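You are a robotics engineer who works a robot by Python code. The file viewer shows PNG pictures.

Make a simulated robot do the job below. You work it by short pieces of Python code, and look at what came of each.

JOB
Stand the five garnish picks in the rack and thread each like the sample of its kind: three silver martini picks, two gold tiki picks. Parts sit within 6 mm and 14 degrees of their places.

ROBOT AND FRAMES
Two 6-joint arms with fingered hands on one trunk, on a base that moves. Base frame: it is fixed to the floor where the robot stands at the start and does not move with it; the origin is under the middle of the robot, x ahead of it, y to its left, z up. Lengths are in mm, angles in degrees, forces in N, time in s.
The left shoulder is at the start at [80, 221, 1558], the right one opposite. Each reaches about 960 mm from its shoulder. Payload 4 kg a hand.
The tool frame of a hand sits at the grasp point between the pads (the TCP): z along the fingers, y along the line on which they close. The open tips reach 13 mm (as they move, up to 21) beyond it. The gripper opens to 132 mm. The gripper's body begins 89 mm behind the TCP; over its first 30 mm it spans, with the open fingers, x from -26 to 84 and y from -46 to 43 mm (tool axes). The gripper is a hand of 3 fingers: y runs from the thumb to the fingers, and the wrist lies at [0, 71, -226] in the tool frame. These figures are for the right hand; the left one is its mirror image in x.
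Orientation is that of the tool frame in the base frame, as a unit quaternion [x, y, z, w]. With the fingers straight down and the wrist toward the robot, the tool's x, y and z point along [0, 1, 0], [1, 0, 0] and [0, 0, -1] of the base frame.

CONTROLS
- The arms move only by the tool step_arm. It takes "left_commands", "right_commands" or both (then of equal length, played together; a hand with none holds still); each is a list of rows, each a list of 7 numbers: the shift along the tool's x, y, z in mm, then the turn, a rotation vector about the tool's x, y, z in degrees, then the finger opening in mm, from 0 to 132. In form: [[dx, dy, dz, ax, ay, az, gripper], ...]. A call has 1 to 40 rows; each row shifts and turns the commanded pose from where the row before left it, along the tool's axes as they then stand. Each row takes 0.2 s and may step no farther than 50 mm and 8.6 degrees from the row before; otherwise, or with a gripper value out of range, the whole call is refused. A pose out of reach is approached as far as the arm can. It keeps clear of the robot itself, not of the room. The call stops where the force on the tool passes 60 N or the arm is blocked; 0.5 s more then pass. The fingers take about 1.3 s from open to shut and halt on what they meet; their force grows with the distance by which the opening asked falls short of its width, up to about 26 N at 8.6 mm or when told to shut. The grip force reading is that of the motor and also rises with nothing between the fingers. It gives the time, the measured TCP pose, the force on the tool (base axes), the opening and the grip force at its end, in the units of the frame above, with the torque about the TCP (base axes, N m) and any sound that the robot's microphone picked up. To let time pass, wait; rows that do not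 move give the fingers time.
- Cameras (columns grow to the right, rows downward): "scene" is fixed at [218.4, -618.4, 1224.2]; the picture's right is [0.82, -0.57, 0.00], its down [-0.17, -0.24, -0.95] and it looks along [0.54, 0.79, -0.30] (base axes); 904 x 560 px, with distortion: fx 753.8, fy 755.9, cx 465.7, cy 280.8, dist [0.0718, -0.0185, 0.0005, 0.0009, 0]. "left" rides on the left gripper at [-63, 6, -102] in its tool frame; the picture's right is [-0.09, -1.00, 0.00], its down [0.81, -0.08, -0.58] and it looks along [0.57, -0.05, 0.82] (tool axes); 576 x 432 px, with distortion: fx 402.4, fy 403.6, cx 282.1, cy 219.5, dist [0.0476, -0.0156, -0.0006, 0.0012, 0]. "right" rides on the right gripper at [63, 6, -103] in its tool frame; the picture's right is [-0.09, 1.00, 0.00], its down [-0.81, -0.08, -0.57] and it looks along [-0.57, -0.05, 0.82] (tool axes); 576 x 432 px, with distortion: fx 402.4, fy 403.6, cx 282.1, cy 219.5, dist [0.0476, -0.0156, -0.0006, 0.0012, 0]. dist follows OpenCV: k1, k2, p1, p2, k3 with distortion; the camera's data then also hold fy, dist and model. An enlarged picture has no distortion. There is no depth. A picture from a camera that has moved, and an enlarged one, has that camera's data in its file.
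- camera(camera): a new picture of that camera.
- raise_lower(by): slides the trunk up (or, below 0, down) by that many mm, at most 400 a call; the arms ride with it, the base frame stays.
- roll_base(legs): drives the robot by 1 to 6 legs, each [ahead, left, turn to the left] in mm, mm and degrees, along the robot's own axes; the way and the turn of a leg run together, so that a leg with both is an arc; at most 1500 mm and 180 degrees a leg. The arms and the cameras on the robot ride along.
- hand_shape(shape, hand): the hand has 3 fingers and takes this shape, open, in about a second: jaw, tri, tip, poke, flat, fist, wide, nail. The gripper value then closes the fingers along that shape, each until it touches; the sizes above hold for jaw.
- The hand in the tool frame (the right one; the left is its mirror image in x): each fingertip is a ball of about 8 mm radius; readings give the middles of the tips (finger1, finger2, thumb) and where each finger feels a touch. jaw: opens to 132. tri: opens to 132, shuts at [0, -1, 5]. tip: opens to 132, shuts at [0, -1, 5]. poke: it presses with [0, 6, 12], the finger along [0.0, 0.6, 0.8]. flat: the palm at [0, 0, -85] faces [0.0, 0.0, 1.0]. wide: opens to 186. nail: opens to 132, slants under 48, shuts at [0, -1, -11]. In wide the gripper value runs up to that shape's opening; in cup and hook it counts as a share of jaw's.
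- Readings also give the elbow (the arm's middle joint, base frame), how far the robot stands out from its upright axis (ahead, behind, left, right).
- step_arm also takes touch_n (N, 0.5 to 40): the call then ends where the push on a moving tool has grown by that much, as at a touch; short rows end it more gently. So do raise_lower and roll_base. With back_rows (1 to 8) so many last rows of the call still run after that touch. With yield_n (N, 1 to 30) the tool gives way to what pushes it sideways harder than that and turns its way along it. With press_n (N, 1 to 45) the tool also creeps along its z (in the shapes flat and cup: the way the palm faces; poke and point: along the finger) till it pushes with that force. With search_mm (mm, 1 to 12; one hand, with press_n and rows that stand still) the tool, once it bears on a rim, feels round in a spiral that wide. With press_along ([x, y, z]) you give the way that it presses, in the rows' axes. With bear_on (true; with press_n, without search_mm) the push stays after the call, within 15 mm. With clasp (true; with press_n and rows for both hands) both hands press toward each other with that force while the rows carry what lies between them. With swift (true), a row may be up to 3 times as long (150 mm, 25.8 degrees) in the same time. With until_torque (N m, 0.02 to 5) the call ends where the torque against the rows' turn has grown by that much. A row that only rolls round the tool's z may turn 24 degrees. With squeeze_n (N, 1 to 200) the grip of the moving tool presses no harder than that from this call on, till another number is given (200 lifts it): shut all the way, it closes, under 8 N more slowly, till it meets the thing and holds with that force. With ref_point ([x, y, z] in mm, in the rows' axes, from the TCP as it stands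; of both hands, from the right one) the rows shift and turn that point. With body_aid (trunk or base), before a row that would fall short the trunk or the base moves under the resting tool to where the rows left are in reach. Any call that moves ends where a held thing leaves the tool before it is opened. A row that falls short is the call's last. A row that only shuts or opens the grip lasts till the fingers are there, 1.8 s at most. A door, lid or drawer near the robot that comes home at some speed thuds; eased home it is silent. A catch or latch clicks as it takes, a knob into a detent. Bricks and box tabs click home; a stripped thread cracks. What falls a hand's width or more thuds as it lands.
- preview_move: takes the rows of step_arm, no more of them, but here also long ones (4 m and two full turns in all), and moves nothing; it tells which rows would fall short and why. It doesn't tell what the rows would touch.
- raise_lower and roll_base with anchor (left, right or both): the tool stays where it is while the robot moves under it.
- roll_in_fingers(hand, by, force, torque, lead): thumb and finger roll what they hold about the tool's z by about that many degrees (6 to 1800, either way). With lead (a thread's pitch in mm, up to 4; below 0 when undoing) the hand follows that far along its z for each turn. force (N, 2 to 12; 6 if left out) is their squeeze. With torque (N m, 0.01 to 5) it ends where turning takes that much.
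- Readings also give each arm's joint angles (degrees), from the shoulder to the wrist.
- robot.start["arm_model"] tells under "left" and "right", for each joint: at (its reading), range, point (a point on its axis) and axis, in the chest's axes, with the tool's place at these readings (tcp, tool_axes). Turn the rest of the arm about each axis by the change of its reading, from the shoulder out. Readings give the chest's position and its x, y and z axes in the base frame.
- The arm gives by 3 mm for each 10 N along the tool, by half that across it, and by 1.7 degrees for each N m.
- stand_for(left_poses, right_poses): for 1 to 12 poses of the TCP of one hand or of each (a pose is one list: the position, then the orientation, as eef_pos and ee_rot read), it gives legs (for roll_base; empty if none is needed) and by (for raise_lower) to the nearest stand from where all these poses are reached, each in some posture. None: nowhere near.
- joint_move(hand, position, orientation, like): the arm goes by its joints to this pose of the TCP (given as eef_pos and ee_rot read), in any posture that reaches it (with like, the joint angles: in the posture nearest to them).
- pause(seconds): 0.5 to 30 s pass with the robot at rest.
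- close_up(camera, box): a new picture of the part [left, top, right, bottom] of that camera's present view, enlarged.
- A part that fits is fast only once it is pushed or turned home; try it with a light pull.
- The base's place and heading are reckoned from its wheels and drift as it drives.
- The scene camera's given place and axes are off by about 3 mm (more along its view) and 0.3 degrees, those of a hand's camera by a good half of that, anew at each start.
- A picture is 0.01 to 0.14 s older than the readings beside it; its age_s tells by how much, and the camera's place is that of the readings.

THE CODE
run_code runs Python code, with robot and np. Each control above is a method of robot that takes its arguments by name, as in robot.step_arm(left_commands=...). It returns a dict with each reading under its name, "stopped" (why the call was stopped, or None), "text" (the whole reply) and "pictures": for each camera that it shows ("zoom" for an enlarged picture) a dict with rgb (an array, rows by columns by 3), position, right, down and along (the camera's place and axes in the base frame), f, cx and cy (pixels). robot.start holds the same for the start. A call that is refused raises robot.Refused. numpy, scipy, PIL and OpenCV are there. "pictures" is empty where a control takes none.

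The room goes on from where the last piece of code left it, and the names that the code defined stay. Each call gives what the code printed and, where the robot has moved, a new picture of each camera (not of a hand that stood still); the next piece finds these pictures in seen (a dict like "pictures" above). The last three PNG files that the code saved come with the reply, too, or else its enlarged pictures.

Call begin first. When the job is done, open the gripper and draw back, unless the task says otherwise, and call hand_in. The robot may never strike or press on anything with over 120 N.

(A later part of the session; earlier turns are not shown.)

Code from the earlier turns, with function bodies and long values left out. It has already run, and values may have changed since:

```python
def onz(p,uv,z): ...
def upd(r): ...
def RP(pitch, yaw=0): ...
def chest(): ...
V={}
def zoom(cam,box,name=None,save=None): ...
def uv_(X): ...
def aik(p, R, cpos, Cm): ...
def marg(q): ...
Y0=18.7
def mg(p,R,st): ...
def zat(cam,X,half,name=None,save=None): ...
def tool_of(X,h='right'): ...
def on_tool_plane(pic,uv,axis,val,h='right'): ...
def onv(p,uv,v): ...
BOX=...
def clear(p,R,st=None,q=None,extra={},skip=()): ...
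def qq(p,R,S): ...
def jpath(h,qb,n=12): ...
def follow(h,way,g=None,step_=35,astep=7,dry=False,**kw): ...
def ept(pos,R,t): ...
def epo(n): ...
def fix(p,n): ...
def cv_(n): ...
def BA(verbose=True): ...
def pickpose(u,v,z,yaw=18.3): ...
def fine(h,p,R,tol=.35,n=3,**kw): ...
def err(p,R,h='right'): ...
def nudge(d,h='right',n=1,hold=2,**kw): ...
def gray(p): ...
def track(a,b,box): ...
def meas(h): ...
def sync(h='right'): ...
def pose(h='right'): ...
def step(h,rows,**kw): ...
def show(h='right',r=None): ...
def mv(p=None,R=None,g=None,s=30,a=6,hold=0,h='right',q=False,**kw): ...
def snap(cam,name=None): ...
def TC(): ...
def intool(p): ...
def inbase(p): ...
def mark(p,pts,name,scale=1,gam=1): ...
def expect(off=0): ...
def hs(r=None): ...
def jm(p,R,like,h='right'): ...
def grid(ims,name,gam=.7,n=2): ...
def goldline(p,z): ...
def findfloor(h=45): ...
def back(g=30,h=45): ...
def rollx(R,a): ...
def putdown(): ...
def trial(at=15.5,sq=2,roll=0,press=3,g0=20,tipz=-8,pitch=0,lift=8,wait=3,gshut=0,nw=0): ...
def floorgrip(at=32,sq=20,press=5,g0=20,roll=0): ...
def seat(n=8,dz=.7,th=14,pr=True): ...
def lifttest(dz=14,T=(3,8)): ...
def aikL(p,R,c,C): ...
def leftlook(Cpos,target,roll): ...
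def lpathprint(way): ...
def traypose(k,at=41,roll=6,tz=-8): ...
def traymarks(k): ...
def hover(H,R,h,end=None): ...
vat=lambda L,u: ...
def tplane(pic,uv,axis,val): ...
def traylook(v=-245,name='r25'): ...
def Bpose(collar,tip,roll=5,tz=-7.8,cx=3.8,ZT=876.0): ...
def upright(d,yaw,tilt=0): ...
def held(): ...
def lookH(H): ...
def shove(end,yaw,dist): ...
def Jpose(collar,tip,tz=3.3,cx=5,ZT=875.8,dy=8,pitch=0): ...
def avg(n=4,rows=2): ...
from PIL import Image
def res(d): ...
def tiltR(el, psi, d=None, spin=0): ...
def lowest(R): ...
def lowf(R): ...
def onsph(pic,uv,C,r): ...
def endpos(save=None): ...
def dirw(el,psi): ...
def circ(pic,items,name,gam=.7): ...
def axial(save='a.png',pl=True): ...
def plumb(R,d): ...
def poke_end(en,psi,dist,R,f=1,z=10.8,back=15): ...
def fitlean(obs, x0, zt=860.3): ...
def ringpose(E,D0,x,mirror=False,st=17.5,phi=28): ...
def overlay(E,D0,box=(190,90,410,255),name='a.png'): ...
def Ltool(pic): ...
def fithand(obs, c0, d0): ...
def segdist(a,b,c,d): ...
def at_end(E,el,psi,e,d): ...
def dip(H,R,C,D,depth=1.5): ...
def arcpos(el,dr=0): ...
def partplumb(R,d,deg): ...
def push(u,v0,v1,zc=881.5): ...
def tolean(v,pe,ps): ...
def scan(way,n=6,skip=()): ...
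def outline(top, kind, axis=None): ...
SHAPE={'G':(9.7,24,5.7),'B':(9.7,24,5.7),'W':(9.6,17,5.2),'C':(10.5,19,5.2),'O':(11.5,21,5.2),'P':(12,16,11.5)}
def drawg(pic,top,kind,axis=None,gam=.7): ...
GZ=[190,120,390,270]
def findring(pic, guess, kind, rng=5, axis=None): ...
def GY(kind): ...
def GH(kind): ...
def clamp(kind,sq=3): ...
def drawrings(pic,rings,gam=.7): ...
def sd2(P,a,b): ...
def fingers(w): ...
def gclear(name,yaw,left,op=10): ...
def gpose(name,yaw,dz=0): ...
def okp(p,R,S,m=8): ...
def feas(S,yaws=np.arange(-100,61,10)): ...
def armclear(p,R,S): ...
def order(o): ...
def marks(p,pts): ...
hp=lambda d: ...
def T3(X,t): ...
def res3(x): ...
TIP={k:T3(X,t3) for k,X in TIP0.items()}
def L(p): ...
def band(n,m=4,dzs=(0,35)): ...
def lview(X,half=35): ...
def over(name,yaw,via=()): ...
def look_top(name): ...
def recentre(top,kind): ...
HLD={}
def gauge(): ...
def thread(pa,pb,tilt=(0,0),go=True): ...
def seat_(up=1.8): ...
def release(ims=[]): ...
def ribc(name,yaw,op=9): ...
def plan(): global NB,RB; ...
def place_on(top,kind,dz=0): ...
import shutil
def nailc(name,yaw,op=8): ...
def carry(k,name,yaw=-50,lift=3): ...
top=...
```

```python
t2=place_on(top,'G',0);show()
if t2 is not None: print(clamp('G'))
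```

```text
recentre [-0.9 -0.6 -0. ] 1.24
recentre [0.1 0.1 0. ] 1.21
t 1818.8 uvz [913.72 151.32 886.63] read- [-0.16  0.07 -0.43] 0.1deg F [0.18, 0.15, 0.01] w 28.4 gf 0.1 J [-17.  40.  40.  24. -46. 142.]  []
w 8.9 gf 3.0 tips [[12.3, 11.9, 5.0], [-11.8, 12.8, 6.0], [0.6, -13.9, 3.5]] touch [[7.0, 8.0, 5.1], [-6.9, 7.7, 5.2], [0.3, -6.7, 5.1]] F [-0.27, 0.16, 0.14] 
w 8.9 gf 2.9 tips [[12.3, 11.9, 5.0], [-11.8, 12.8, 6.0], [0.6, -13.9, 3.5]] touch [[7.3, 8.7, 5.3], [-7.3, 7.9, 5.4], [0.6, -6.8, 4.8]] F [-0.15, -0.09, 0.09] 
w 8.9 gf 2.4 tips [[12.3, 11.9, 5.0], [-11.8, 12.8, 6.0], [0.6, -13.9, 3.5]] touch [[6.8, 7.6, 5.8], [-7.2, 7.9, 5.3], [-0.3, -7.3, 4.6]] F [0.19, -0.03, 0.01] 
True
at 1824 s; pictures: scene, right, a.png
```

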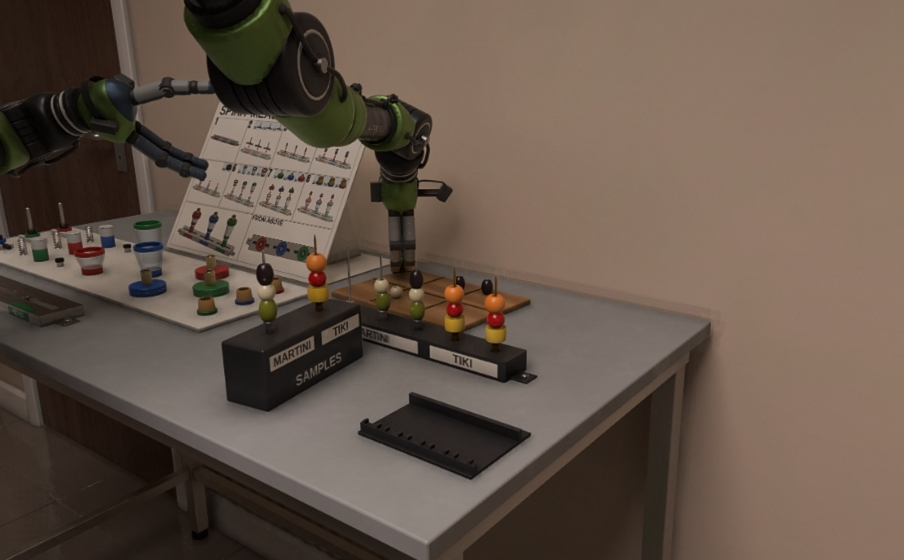

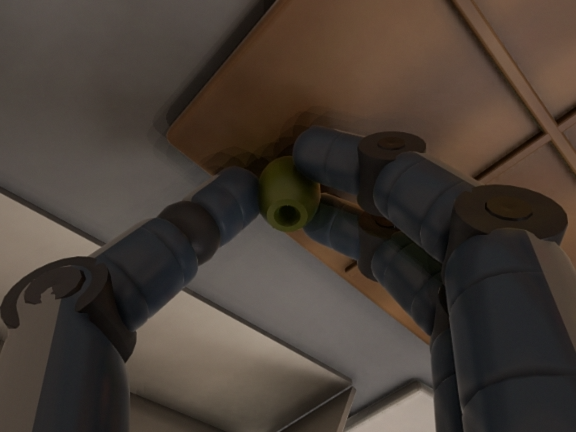

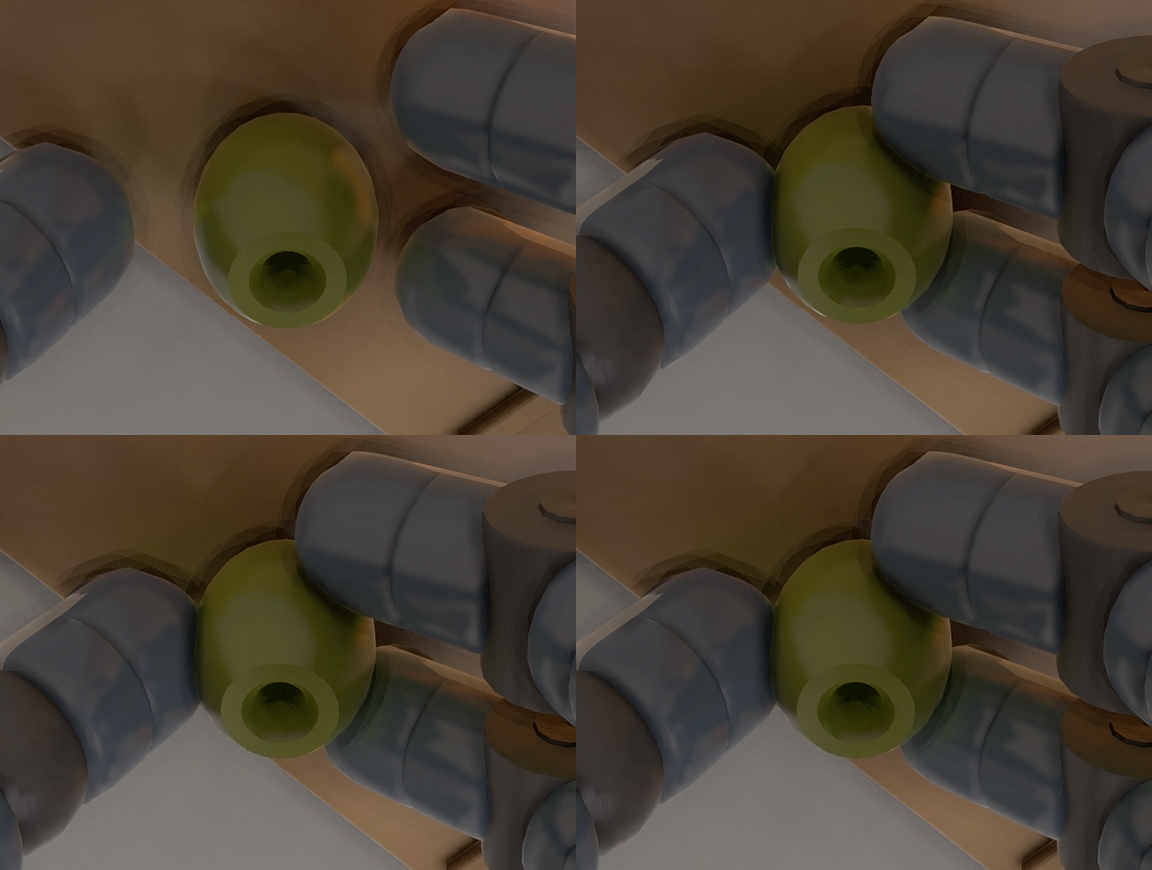

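```python
S=chest();R=RP(0,Y0-50);p=np.array([*TIP[1][:2],918])-R@[0,3,0];q=aik(p,R,*S)[0]
print({b:clear(p,R,S,q,skip=[x for x in BOX if x!=b]) for b in ('block','sampT','sampM','pick2','st2')},marg(q))
carry(1,'G1',yaw=-50)
```

```text
{'block': (27, 'block', 3), 'sampT': (42, 'sampT', 3), 'sampM': (33, 'sampM', 18), 'pick2': (18, 'pick2', 2), 'st2': (10, 'st2', 0)} 17.062424041677843
in tool [ 0.8  1.3 -9.5] 1.2
[914. 151. 940.] (20, 'mat', 7) margin 25
[ 914.  151. 1029.] (38, 'poster', 12) margin 14
[ 702.   54. 1029.] (32, 'sampM', 20) margin 12
t 1833.8 uvz [ 700.98   53.79 1028.64] read- [-0.97  0.02  1.66] 0.1deg F [0.5, 0.5, -0.3] w 8.9 gf 2.6 J [-15.   4. 120.  15. -86. 160.]  []
w 8.9 gf 3.1 tips [[12.3, 11.9, 5.0], [-11.8, 12.8, 6.0], [0.6, -13.9, 3.5]] touch [[7.4, 7.9, 5.1], [-7.4, 8.7, 4.9], [-0.1, -7.5, 5.2]] F [0.15, -0.07, -0.1] 
ring px [280.5 326.1] tip px [271.2 121.7]
ring px [455.7 191.6] tip px [122.4 239.7]
top in tool [-0.1  2.7 -9.5] [1.7 1.7] 1.23 1.13
at 1835 s; pictures: scene, right, a.png
```

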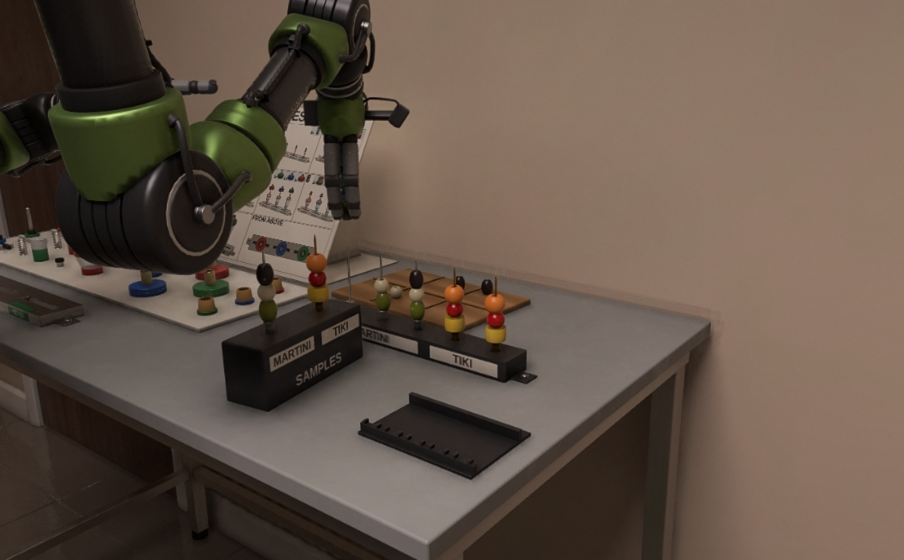

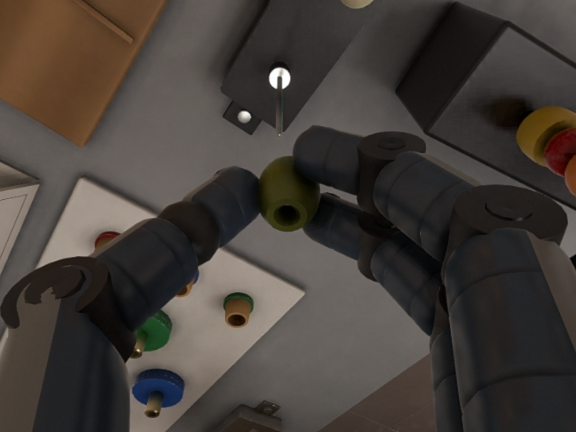

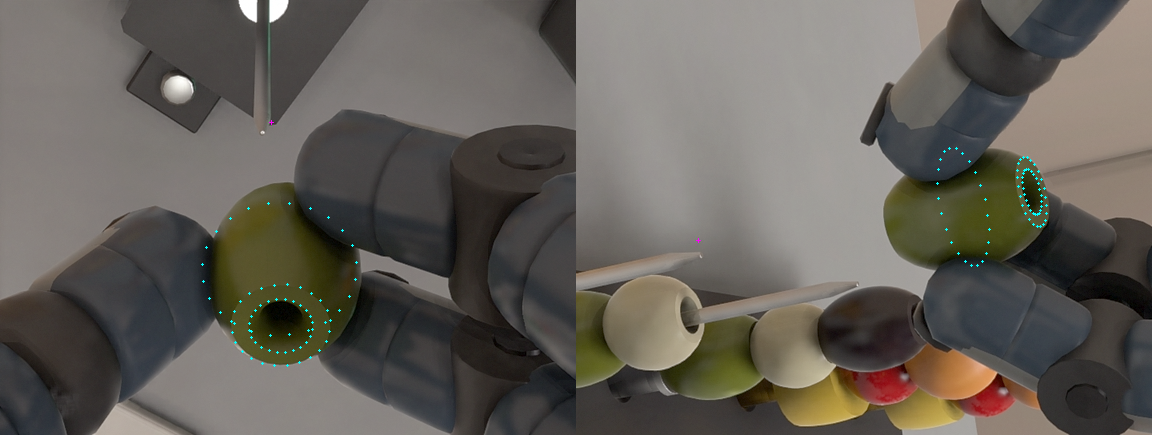

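```python
thread((263,132),(125,256),tilt=(-.7,-.6))
```

```text
point [699.6  54.6 978.6] [1.7 1.7] shift [  1.4   3.1 -59.6] gap 35.6
w 8.9 gf 2.7 tips [[12.3, 11.9, 5.0], [-11.8, 12.8, 6.0], [0.6, -13.9, 3.5]] touch [[6.7, 7.3, 4.9], [-6.5, 7.5, 5.1], [-0.1, -7.2, 5.1]] F [-0.03, 0.06, 0.12] 
w 8.9 gf 3.2 tips [[12.3, 11.9, 5.0], [-11.8, 12.8, 6.0], [0.6, -13.9, 3.5]] touch [[6.6, 8.2, 5.3], [-6.5, 8.0, 4.7], [-0.4, -6.6, 5.5]] F [0.12, 0.05, -0.28] 
t 1841.5 uvz [701.91  56.76 960.17] read- [-0.25 -0.24  0.53] 0.1deg F [0.12, 0.05, -0.28] w 8.9 gf 3.2 J [-15.   0. 112.  15. -75. 157.]  []
at 1842 s; pictures: scene, right, a.png
```

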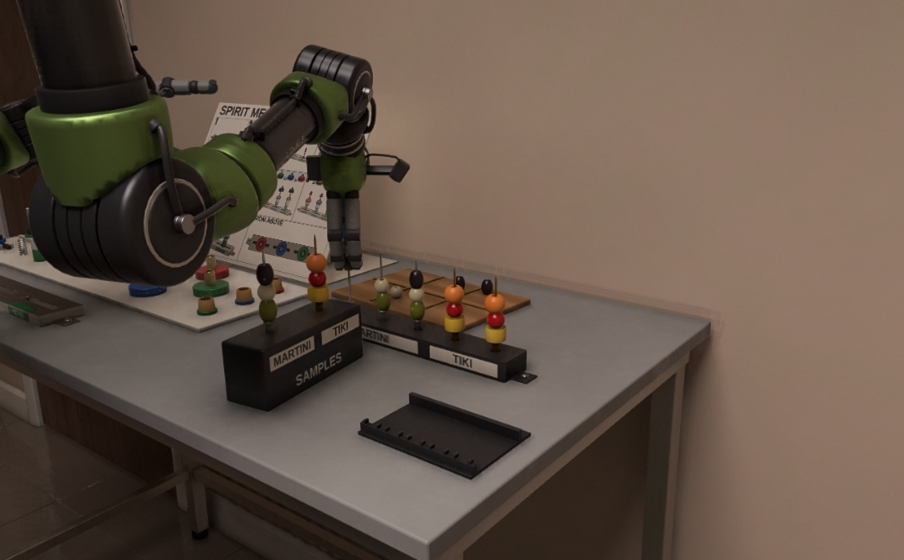

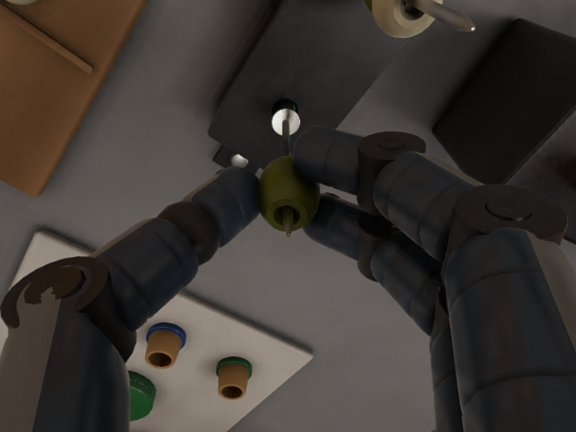

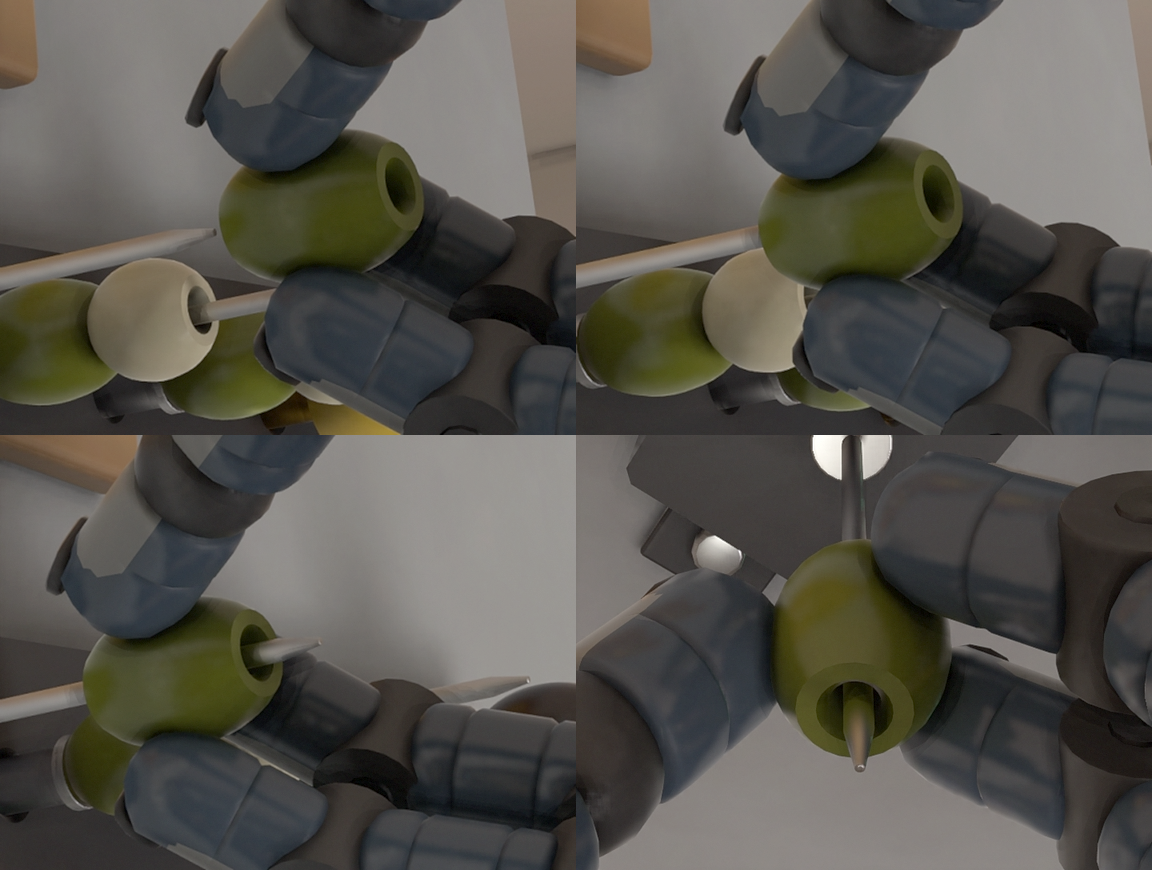

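```python
if seat_():
    shutil.copy('a.png','b.png');name='W2';S=chest()
    print([(y,round(marg(aik(*gpose(name,y,0),*S)[0])),round(marg(aik(*gpose(name,y,140),*S)[0])),nailc(name,y,5)) for y in (-55,-60,-62,-64,-66)])
    top=over(name,-60)
```

```text
[702.  57. 917.] (11, 'st2', 0) margin 15
w 8.9 gf 2.7 tips [[12.3, 11.9, 5.0], [-11.8, 12.8, 6.0], [0.6, -13.9, 3.5]] touch [[6.5, 7.7, 4.8], [-7.6, 8.3, 5.2], [0.3, -6.9, 5.0]] F [-0.25, 0.02, -0.14] 
w 19.8 gf 0.0 tips [[11.8, 18.8, 5.9], [-11.9, 18.7, 6.4], [-0.1, -20.3, 4.0]] touch None F [0.08, 0.13, 0.3] 
t 1848.7 uvz [ 702.46   56.78 1030.6 ] read- [ 1.07 -0.05  0.9 ] 0.0deg F [-0.13, -0.17, 0.22] w 19.9 gf 0.1 J [-15.   4. 119.  15. -86. 160.]  []
{1: 24, 2: 40.5, 3: 62.4, 4: 53.8, 5: 53.8} ['W2', 'B1', 'B2']
[(-55, 16, 10, -1.3), (-60, 9, 5, -1.3), (-62, 6, 3, -1.4), (-64, 4, 1, -1.3), (-66, 1, -1, -0.5)]
[ 815.   73. 1031.] (31, 'sampM', 20) margin 5
[815.  73. 918.] (25, 'sampM', 19) margin 5
t 1851.6 uvz [813.84  72.23 917.34] read- [-1.34 -1.08 -0.24] 0.2deg F [-0.6, 0.1, 0.8] w 23.3 gf 0.0 J [-14.  15.  86.  11. -62. 164.]  []
W2 top [814.64  73.84 888.5 ] 0.94
at 1852 s; pictures: scene, right, b.png, a.png
```

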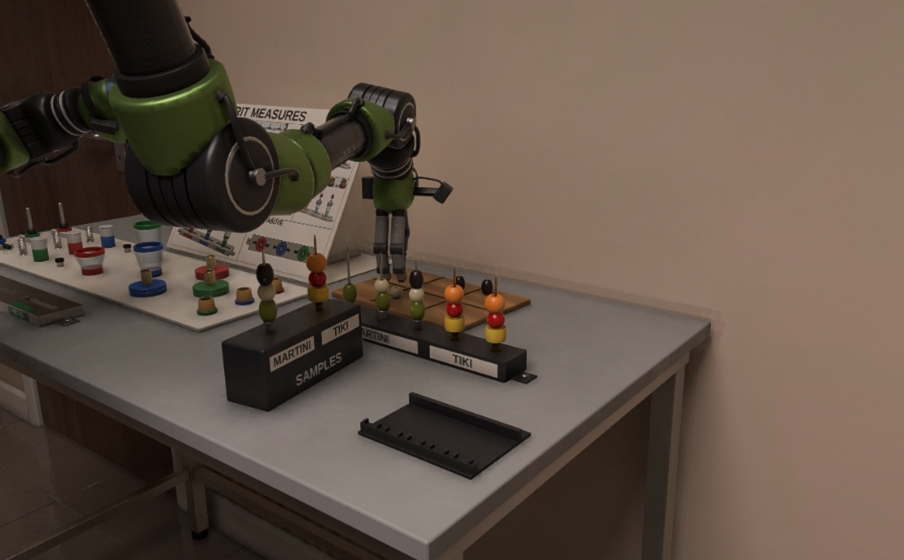

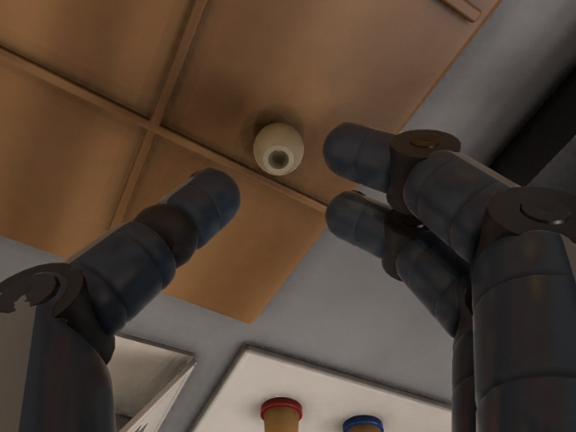

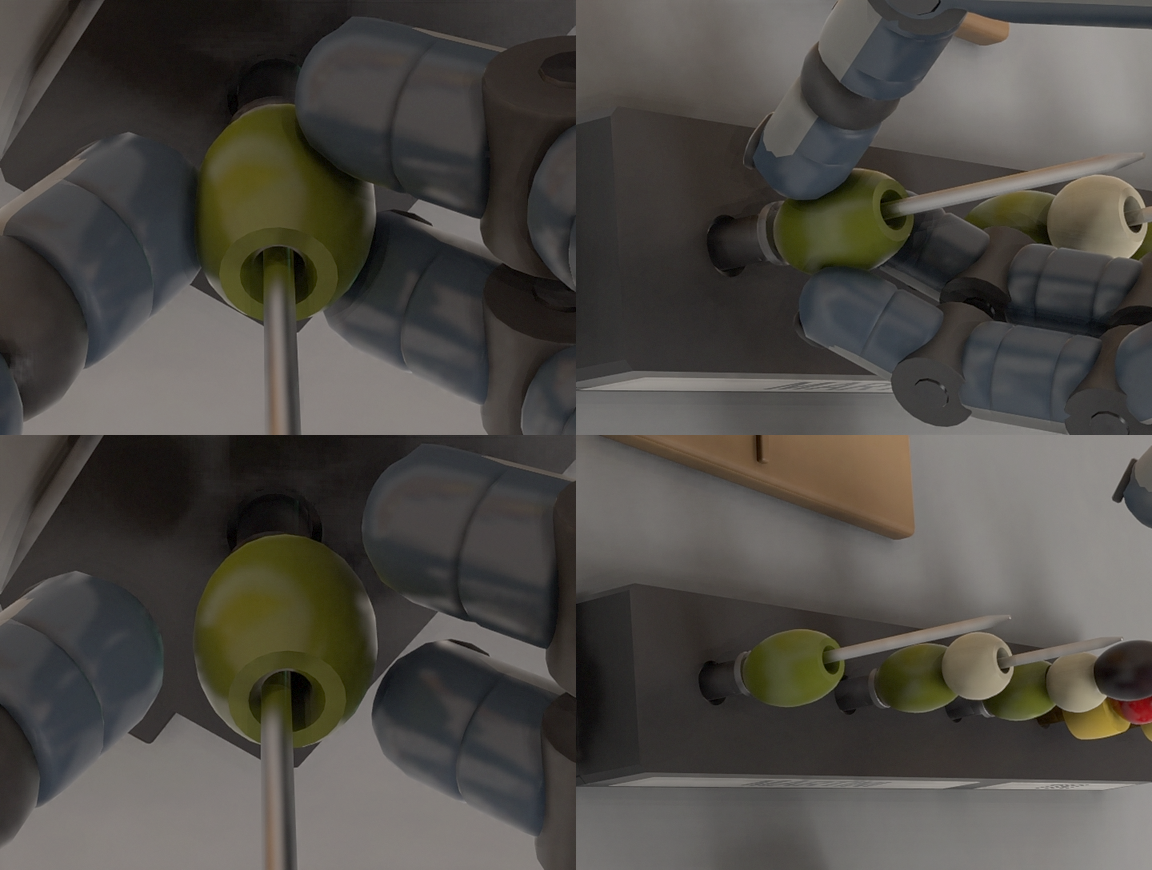

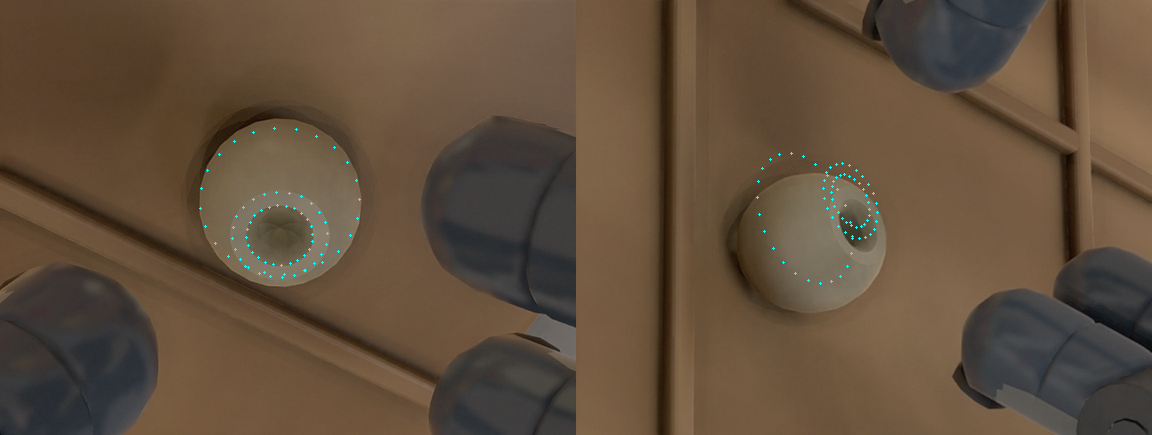

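```python
Z=inbase(V['rz']);print([np.round(uv_(onz(Z,q,874)-top),1) for q in ((5,187),(430,392))])
y,w=GY('W');P,R=pose();R=RP(0,Y0-62.5)
p=np.array([top[0],top[1],897])-R@[0,y,0];r=mv(p,R,g=w+7,s=5,hold=3,q=True,touch_n=2);top=recentre(top,'W')
P=pose()[0];r=mv([P[0],P[1],889],R,s=2,hold=3,q=True,touch_n=1.5);hs();top=recentre(top,'W')
nudge(R@[.2,.5,0],hold=2)
P=pose()[0];r=mv([P[0],P[1],885.6],R,s=1,hold=3,q=True,touch_n=1.2);hs();show()
grid([zoom('right',GZ)['rgb'],lview(top,30)['rgb']],'a.png')
```

```text
[array([ 30. ,  14.6, -14.5]), array([-31.1,  19.5, -14.5])]
recentre [-0.7  1.7 -0. ] 0.84
w 20.2 gf 0.1 tips [[12.5, 19.2, 5.7], [-12.2, 19.6, 5.2], [0.4, -20.2, 4.5]] touch None F [0.09, 0.17, -0.14] 
recentre [-2.2 -0.4  0. ] 0.77
t 1859.7 uvz [814.9   75.73 888.3 ] read- [0. 0. 0.] 0.0deg F [-0.6, 0.2, 0.5] w 20.3 gf 0.0 J [-15.  15.  80.   8. -56. 168.] STOP stopped in row 4 (right hand): the force on the tool changed by as much as was asked; the commanded pose now lies on the row's line, as far along as the tool got []
w 20.3 gf 0.0 tips [[12.5, 19.2, 5.7], [-12.2, 19.6, 5.2], [0.4, -20.2, 4.5]] touch None F None stopped in row 4 (right hand): the force on the tool changed by as much as was asked; the commanded pose now lies on the row's line, as far along as the tool got
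t 1859.7 uvz [814.9   75.73 888.3 ] read- [0. 0. 0.] 0.0deg F [-0.6, 0.2, 0.5] w 20.3 gf 0.0 J [-15.  15.  80.   8. -56. 168.] STOP stopped in row 4 (right hand): the force on the tool changed by as much as was asked; the commanded pose now lies on the row's line, as far along as the tool got []
at 1860 s; pictures: scene, right, a.png
```

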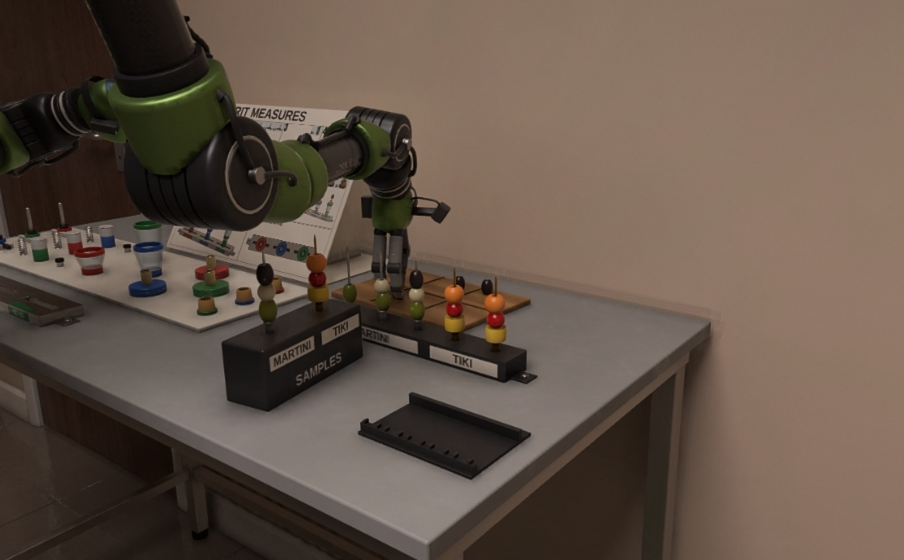

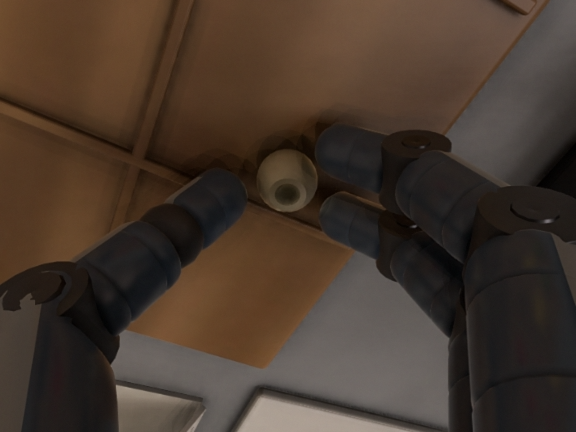

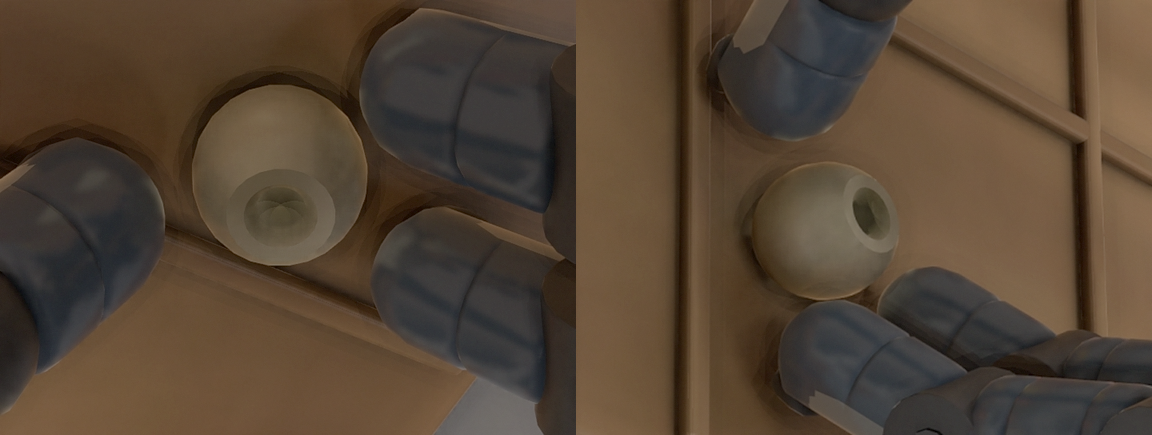

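```python
nudge([0,0,0],hold=2);top=recentre(top,'W');top=recentre(top,'W')
P,R=pose();r=mv([P[0],P[1],885.5],R,s=1.5,hold=3,q=True,touch_n=1.8);hs();show()
if not r['stopped'] and not r.get('right_touch'): top=recentre(top,'W');hs()
grid([zoom('right',GZ)['rgb'],lview(top,30)['rgb']],'a.png')
```

```text
recentre [ 0.  -0.4 -0. ] 0.75
recentre [-0.3 -0.3  0. ] 0.75
t 1863.2 uvz [815.06  76.2  887.2 ] read- [0. 0. 0.] 0.0deg F [-0.1, 0.2, -0.1] w 20.8 gf 0.0 J [-15.  15.  80.   8. -56. 168.] STOP stopped in row 3 (right hand): the force on the tool changed by as much as was asked; the commanded pose now lies on the row's line, as far along as the tool got []
w 20.8 gf 0.0 tips [[12.5, 19.2, 5.7], [-12.2, 19.6, 5.2], [0.4, -20.2, 4.5]] touch [None, None, [-4.1, -21.1, 15.1]] F None stopped in row 3 (right hand): the force on the tool changed by as much as was asked; the commanded pose now lies on the row's line, as far along as the tool got
t 1863.2 uvz [815.06  76.2  887.2 ] read- [0. 0. 0.] 0.0deg F [-0.1, 0.2, -0.1] w 20.8 gf 0.0 J [-15.  15.  80.   8. -56. 168.] STOP stopped in row 3 (right hand): the force on the tool changed by as much as was asked; the commanded pose now lies on the row's line, as far along as the tool got []
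at 1863 s; pictures: scene, a.png
```

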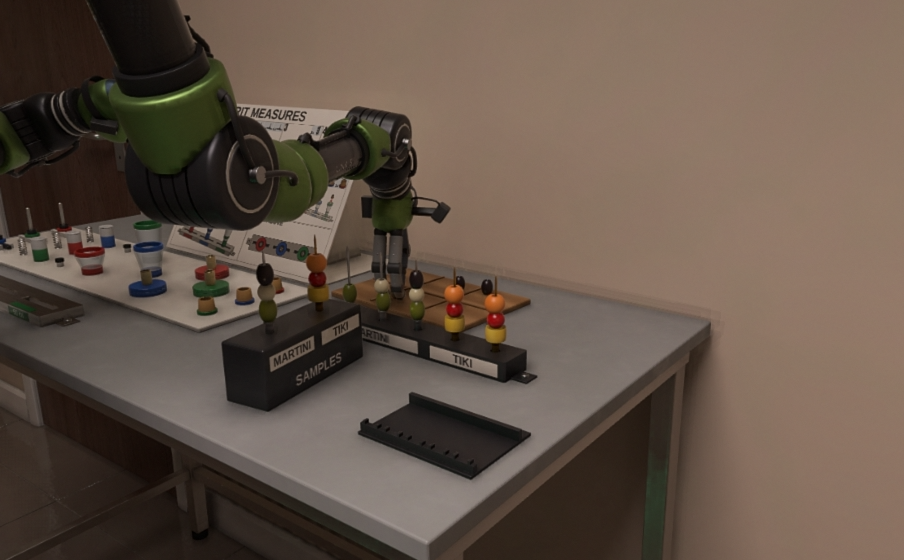

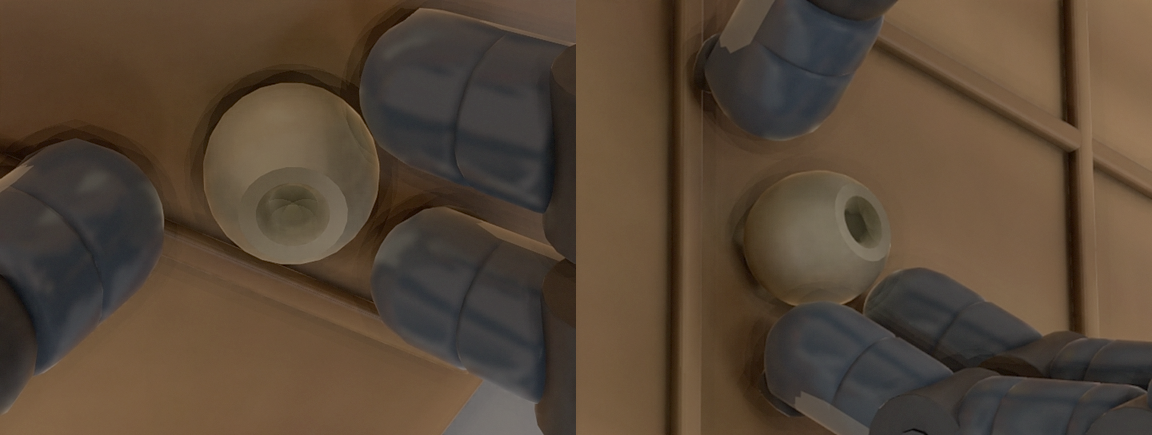

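```python
Z=inbase(zoom('right',GZ));top=onz(Z,(292.5,213.5),888.5);P,R=pose();d=top-(P+R@[0,GY('W')[0],0]);d[2]=0;print(np.round(R.T@d,1))
nudge([0,0,.8],hold=1);nudge(d+R@[0,.5,0],hold=3);hs();ims=[zoom('right',GZ)['rgb']]
P,R=pose();r=mv([P[0],P[1],885.5],R,s=1.3,hold=3,q=True,touch_n=1.8);hs();show()
grid(ims+[zoom('right',GZ)['rgb'],lview(top,30)['rgb']],'a.png')
```

```text
[ 2.8  0.9 -0. ]
w 20.8 gf 0.0 tips [[12.5, 19.2, 5.7], [-12.2, 19.6, 5.2], [0.4, -20.2, 4.5]] touch None F [0.08, 0.11, -0.22] 
t 1867.2 uvz [814.7   73.27 886.4 ] read- [0. 0. 0.] 0.0deg F [0.96, -0.85, 0.8] w 18.4 gf 0.1 J [-15.  15.  80.   8. -56. 167.] STOP stopped in row 6 (right hand): the force on the tool changed by as much as was asked; the commanded pose now lies on the row's line, as far along as the tool got []
w 18.4 gf 0.1 tips [[12.5, 19.2, 5.7], [-12.2, 19.6, 5.2], [0.1, -19.6, 4.9]] touch [None, None, [-4.5, -23.1, 12.8]] F [0.96, -0.85, 0.8] stopped in row 6 (right hand): the force on the tool changed by as much as was asked; the commanded pose now lies on the row's line, as far along as the tool got
t 1867.2 uvz [814.7   73.27 886.4 ] read- [0. 0. 0.] 0.0deg F [0.96, -0.85, 0.8] w 18.4 gf 0.1 J [-15.  15.  80.   8. -56. 167.] STOP stopped in row 6 (right hand): the force on the tool changed by as much as was asked; the commanded pose now lies on the row's line, as far along as the tool got []
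at 1867 s; pictures: scene, a.png
```

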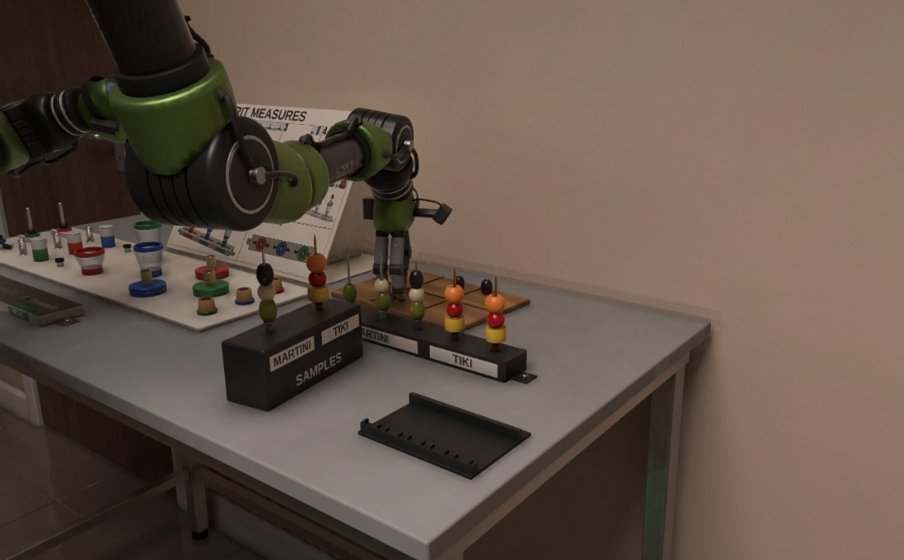

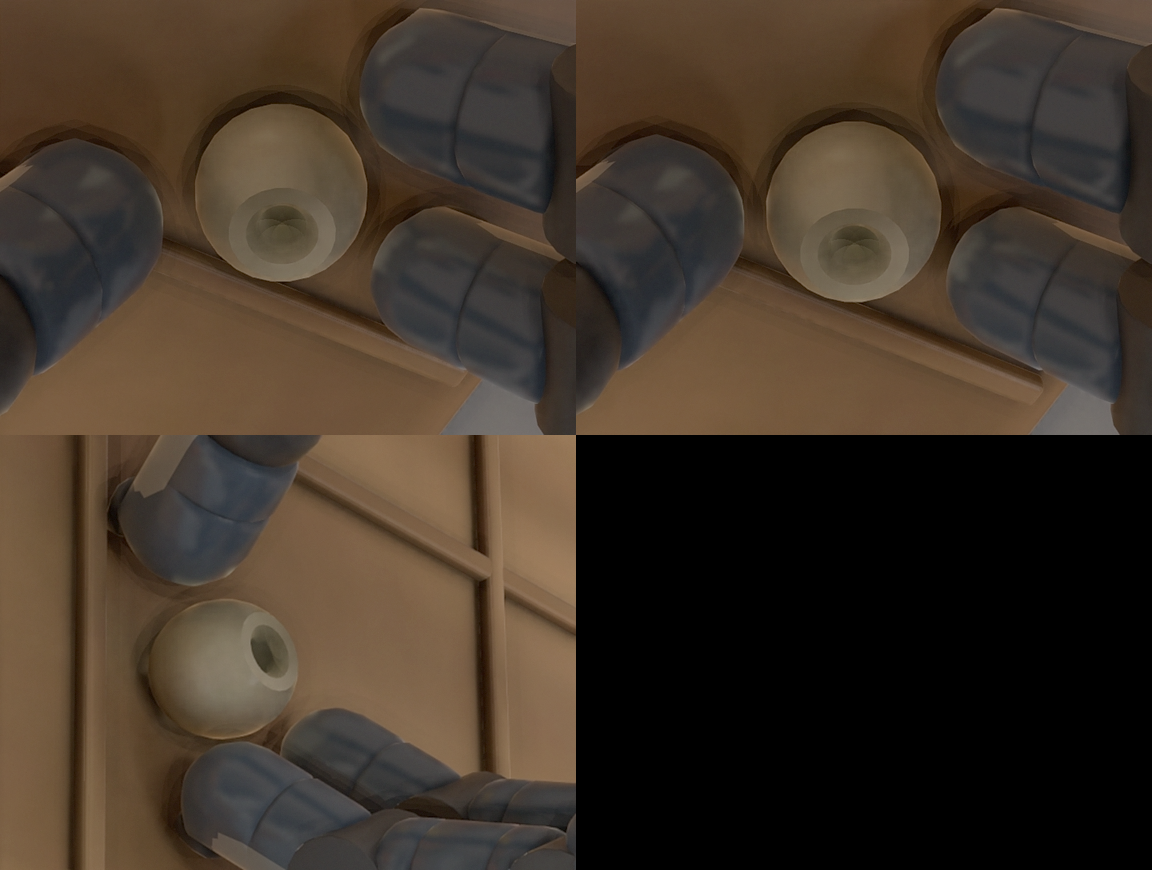

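```python
w=GY('W')[1];step('right',[[0,0,0,0,0,0,w+3]]*4,squeeze_n=3);hs();show()
Image.fromarray((255*(zoom('right',GZ)['rgb']/255.)**.7).astype('uint8')).save('a.png')
```

```text
w 14.7 gf 0.2 tips [[11.9, 17.2, 5.8], [-12.1, 16.5, 4.7], [0.1, -17.3, 5.1]] touch None F [0.05, 0.02, 0.01] 
t 1868.2 uvz [814.7   73.27 886.4 ] read- [ 0.13  0.06 -0.1 ] 0.0deg F [0.05, 0.02, 0.01] w 14.7 gf 0.2 J [-15.  15.  80.   8. -56. 167.]  []
at 1868 s; pictures: scene, right, a.png
```

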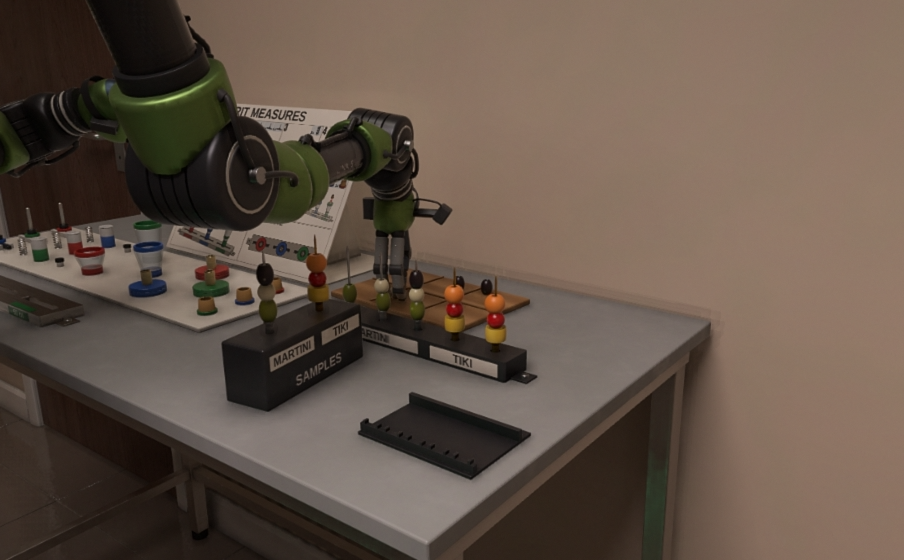

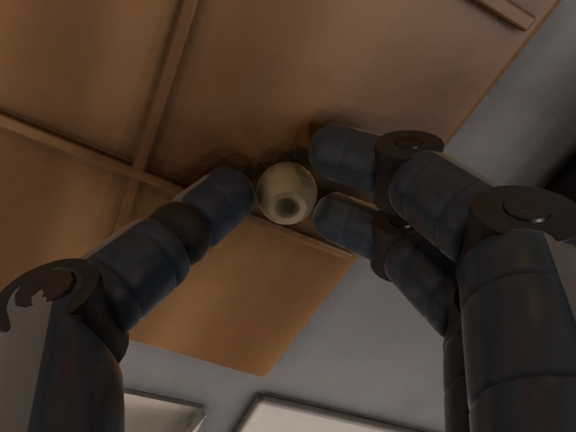

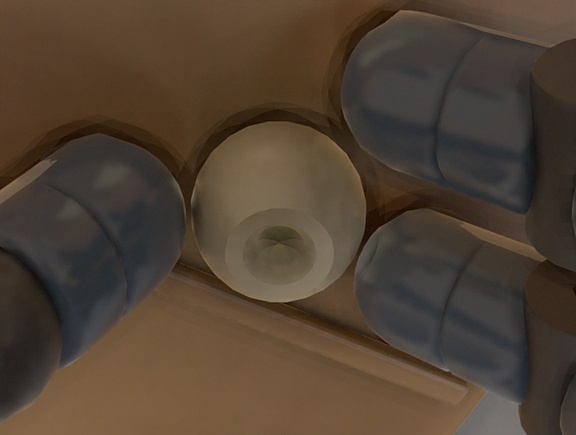

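```python
P,R=pose();nudge(R@[-.9,0,0]+[0,0,-.6],hold=3);hs();ims=[zoom('right',GZ)['rgb']]
step('right',[[0,0,0,0,0,0,0]]*4,squeeze_n=3);hs();ims.append(zoom('right',GZ)['rgb'])
nudge([0,0,3],n=2,hold=2);hs();ims.append(zoom('right',GZ)['rgb'])
upd(robot.pause(seconds=2));hs();ims.append(zoom('right',GZ,'rz')['rgb']);grid(ims,'a.png');show()
```

```text
w 16.8 gf 0.1 tips [[11.9, 17.2, 5.8], [-12.1, 16.5, 4.7], [-0.2, -16.4, 4.5]] touch None F [-0.05, 0.09, -0.06] 
w 8.1 gf 3.1 tips [[12.3, 11.8, 5.6], [-11.8, 13.2, 4.6], [-0.2, -14.0, 3.4]] touch [[8.0, 8.4, 7.1], [-6.8, 7.9, 6.3], [-0.2, -6.3, 5.5]] F [0.08, -0.05, -0.26] 
w 8.1 gf 2.8 tips [[12.3, 11.8, 5.6], [-11.8, 13.2, 4.6], [-0.2, -14.0, 3.4]] touch [[6.4, 8.8, 6.6], [-6.8, 7.7, 5.8], [0.3, -5.5, 6.2]] F [-0.25, -0.04, -0.34] 
w 8.1 gf 3.5 tips [[12.3, 11.8, 5.6], [-11.8, 13.2, 4.6], [-0.2, -14.0, 3.4]] touch [[6.8, 7.0, 7.0], [-7.1, 7.8, 6.6], [-0.4, -6.1, 5.9]] F [-0.17, 0.1, -0.26] 
t 1873.3 uvz [814.31  74.26 888.64] read- [-0.05  0.21 -0.94] 0.0deg F [-0.17, 0.1, -0.26] w 8.1 gf 3.5 J [-15.  15.  80.   8. -57. 167.]  []
at 1873 s; pictures: scene, right, a.png
```

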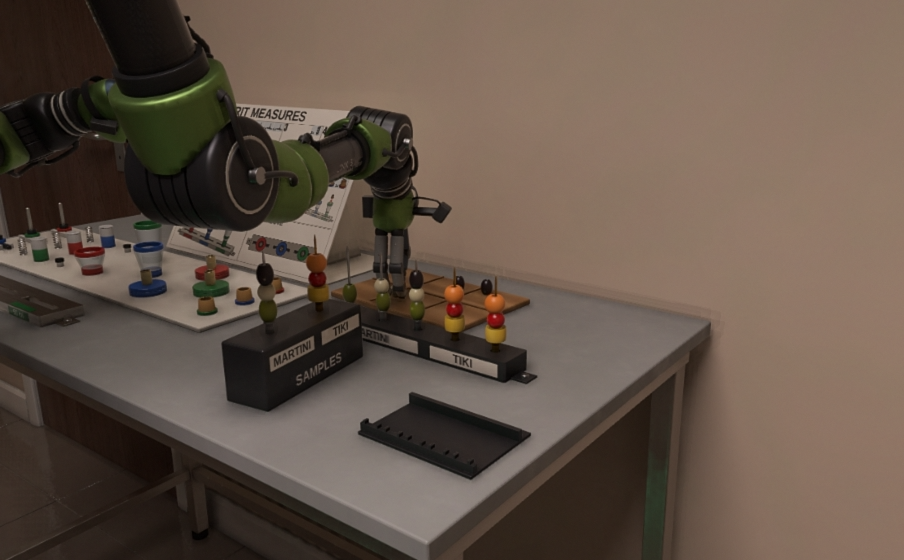

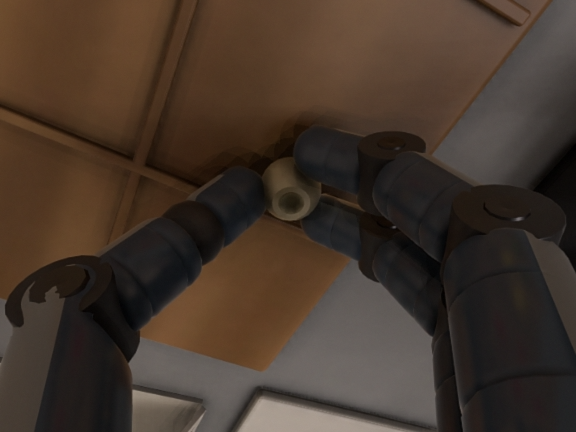

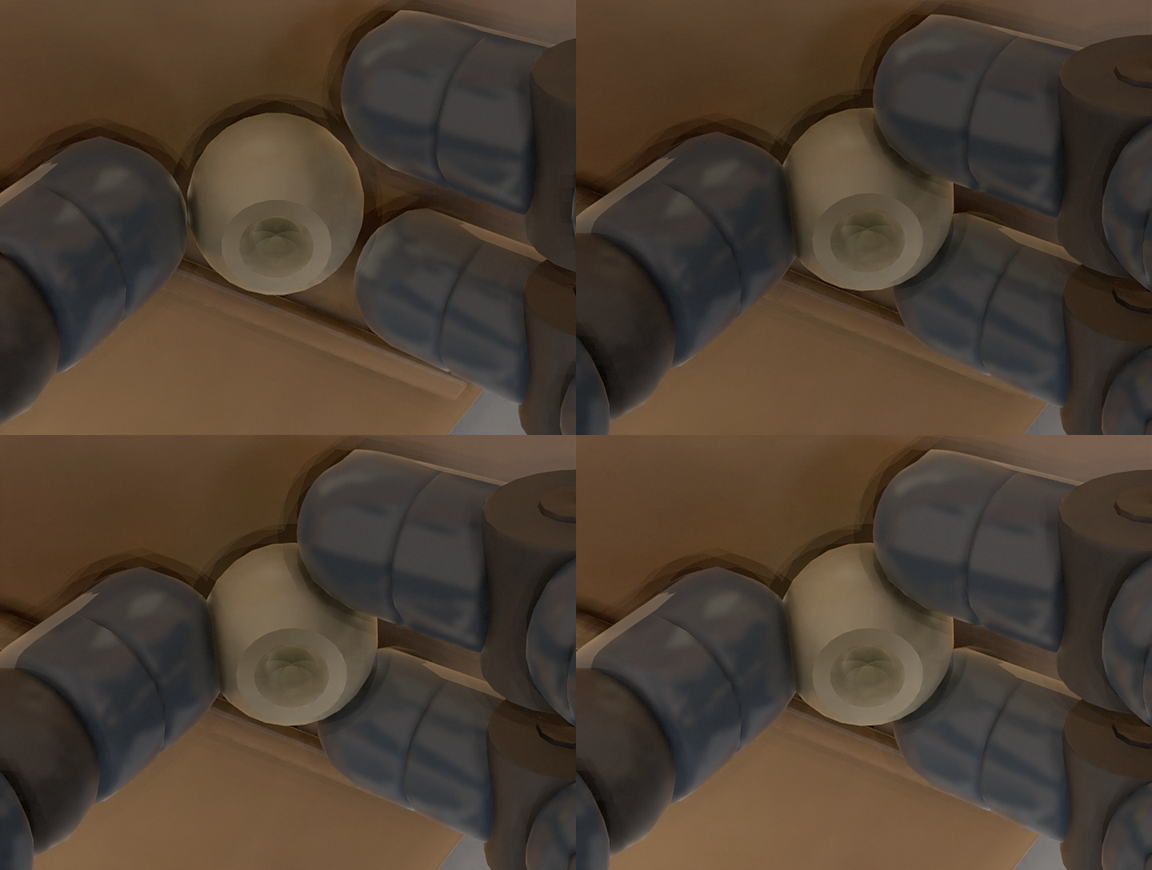

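```python
carry(1,'W2',yaw=-52)
```

```text
in tool [-2.   3.1 -2.8] 0.76
[814.  74. 939.] (20, 'sampM', 19) margin 3
[ 814.   74. 1028.] (31, 'sampM', 20) margin 5
[ 703.   55. 1028.] (32, 'sampM', 20) margin 10
t 1880.0 uvz [ 703.37   55.01 1028.06] read- [ 0.25  0.12 -0.26] 0.1deg F [-0.6, 0.0, -0.1] w 8.3 gf 3.3 J [-15.   4. 119.  14. -85. 162.]  []
w 8.3 gf 2.9 tips [[12.9, 12.4, 4.8], [-11.8, 13.2, 4.6], [-0.2, -14.0, 3.4]] touch [[7.8, 7.4, 6.1], [-7.4, 7.8, 6.6], [0.8, -6.1, 5.5]] F [-0.31, -0.23, 0.12] 
ring px [287.6 298. ] tip px [288.8 138.7]
ring px [433.2 178.3] tip px [142.8 237.6]
top in tool [ 0.1  3.5 -3.7] [1.5 1.5] 1.03 0.97
at 1881 s; pictures: scene, right, a.png
```

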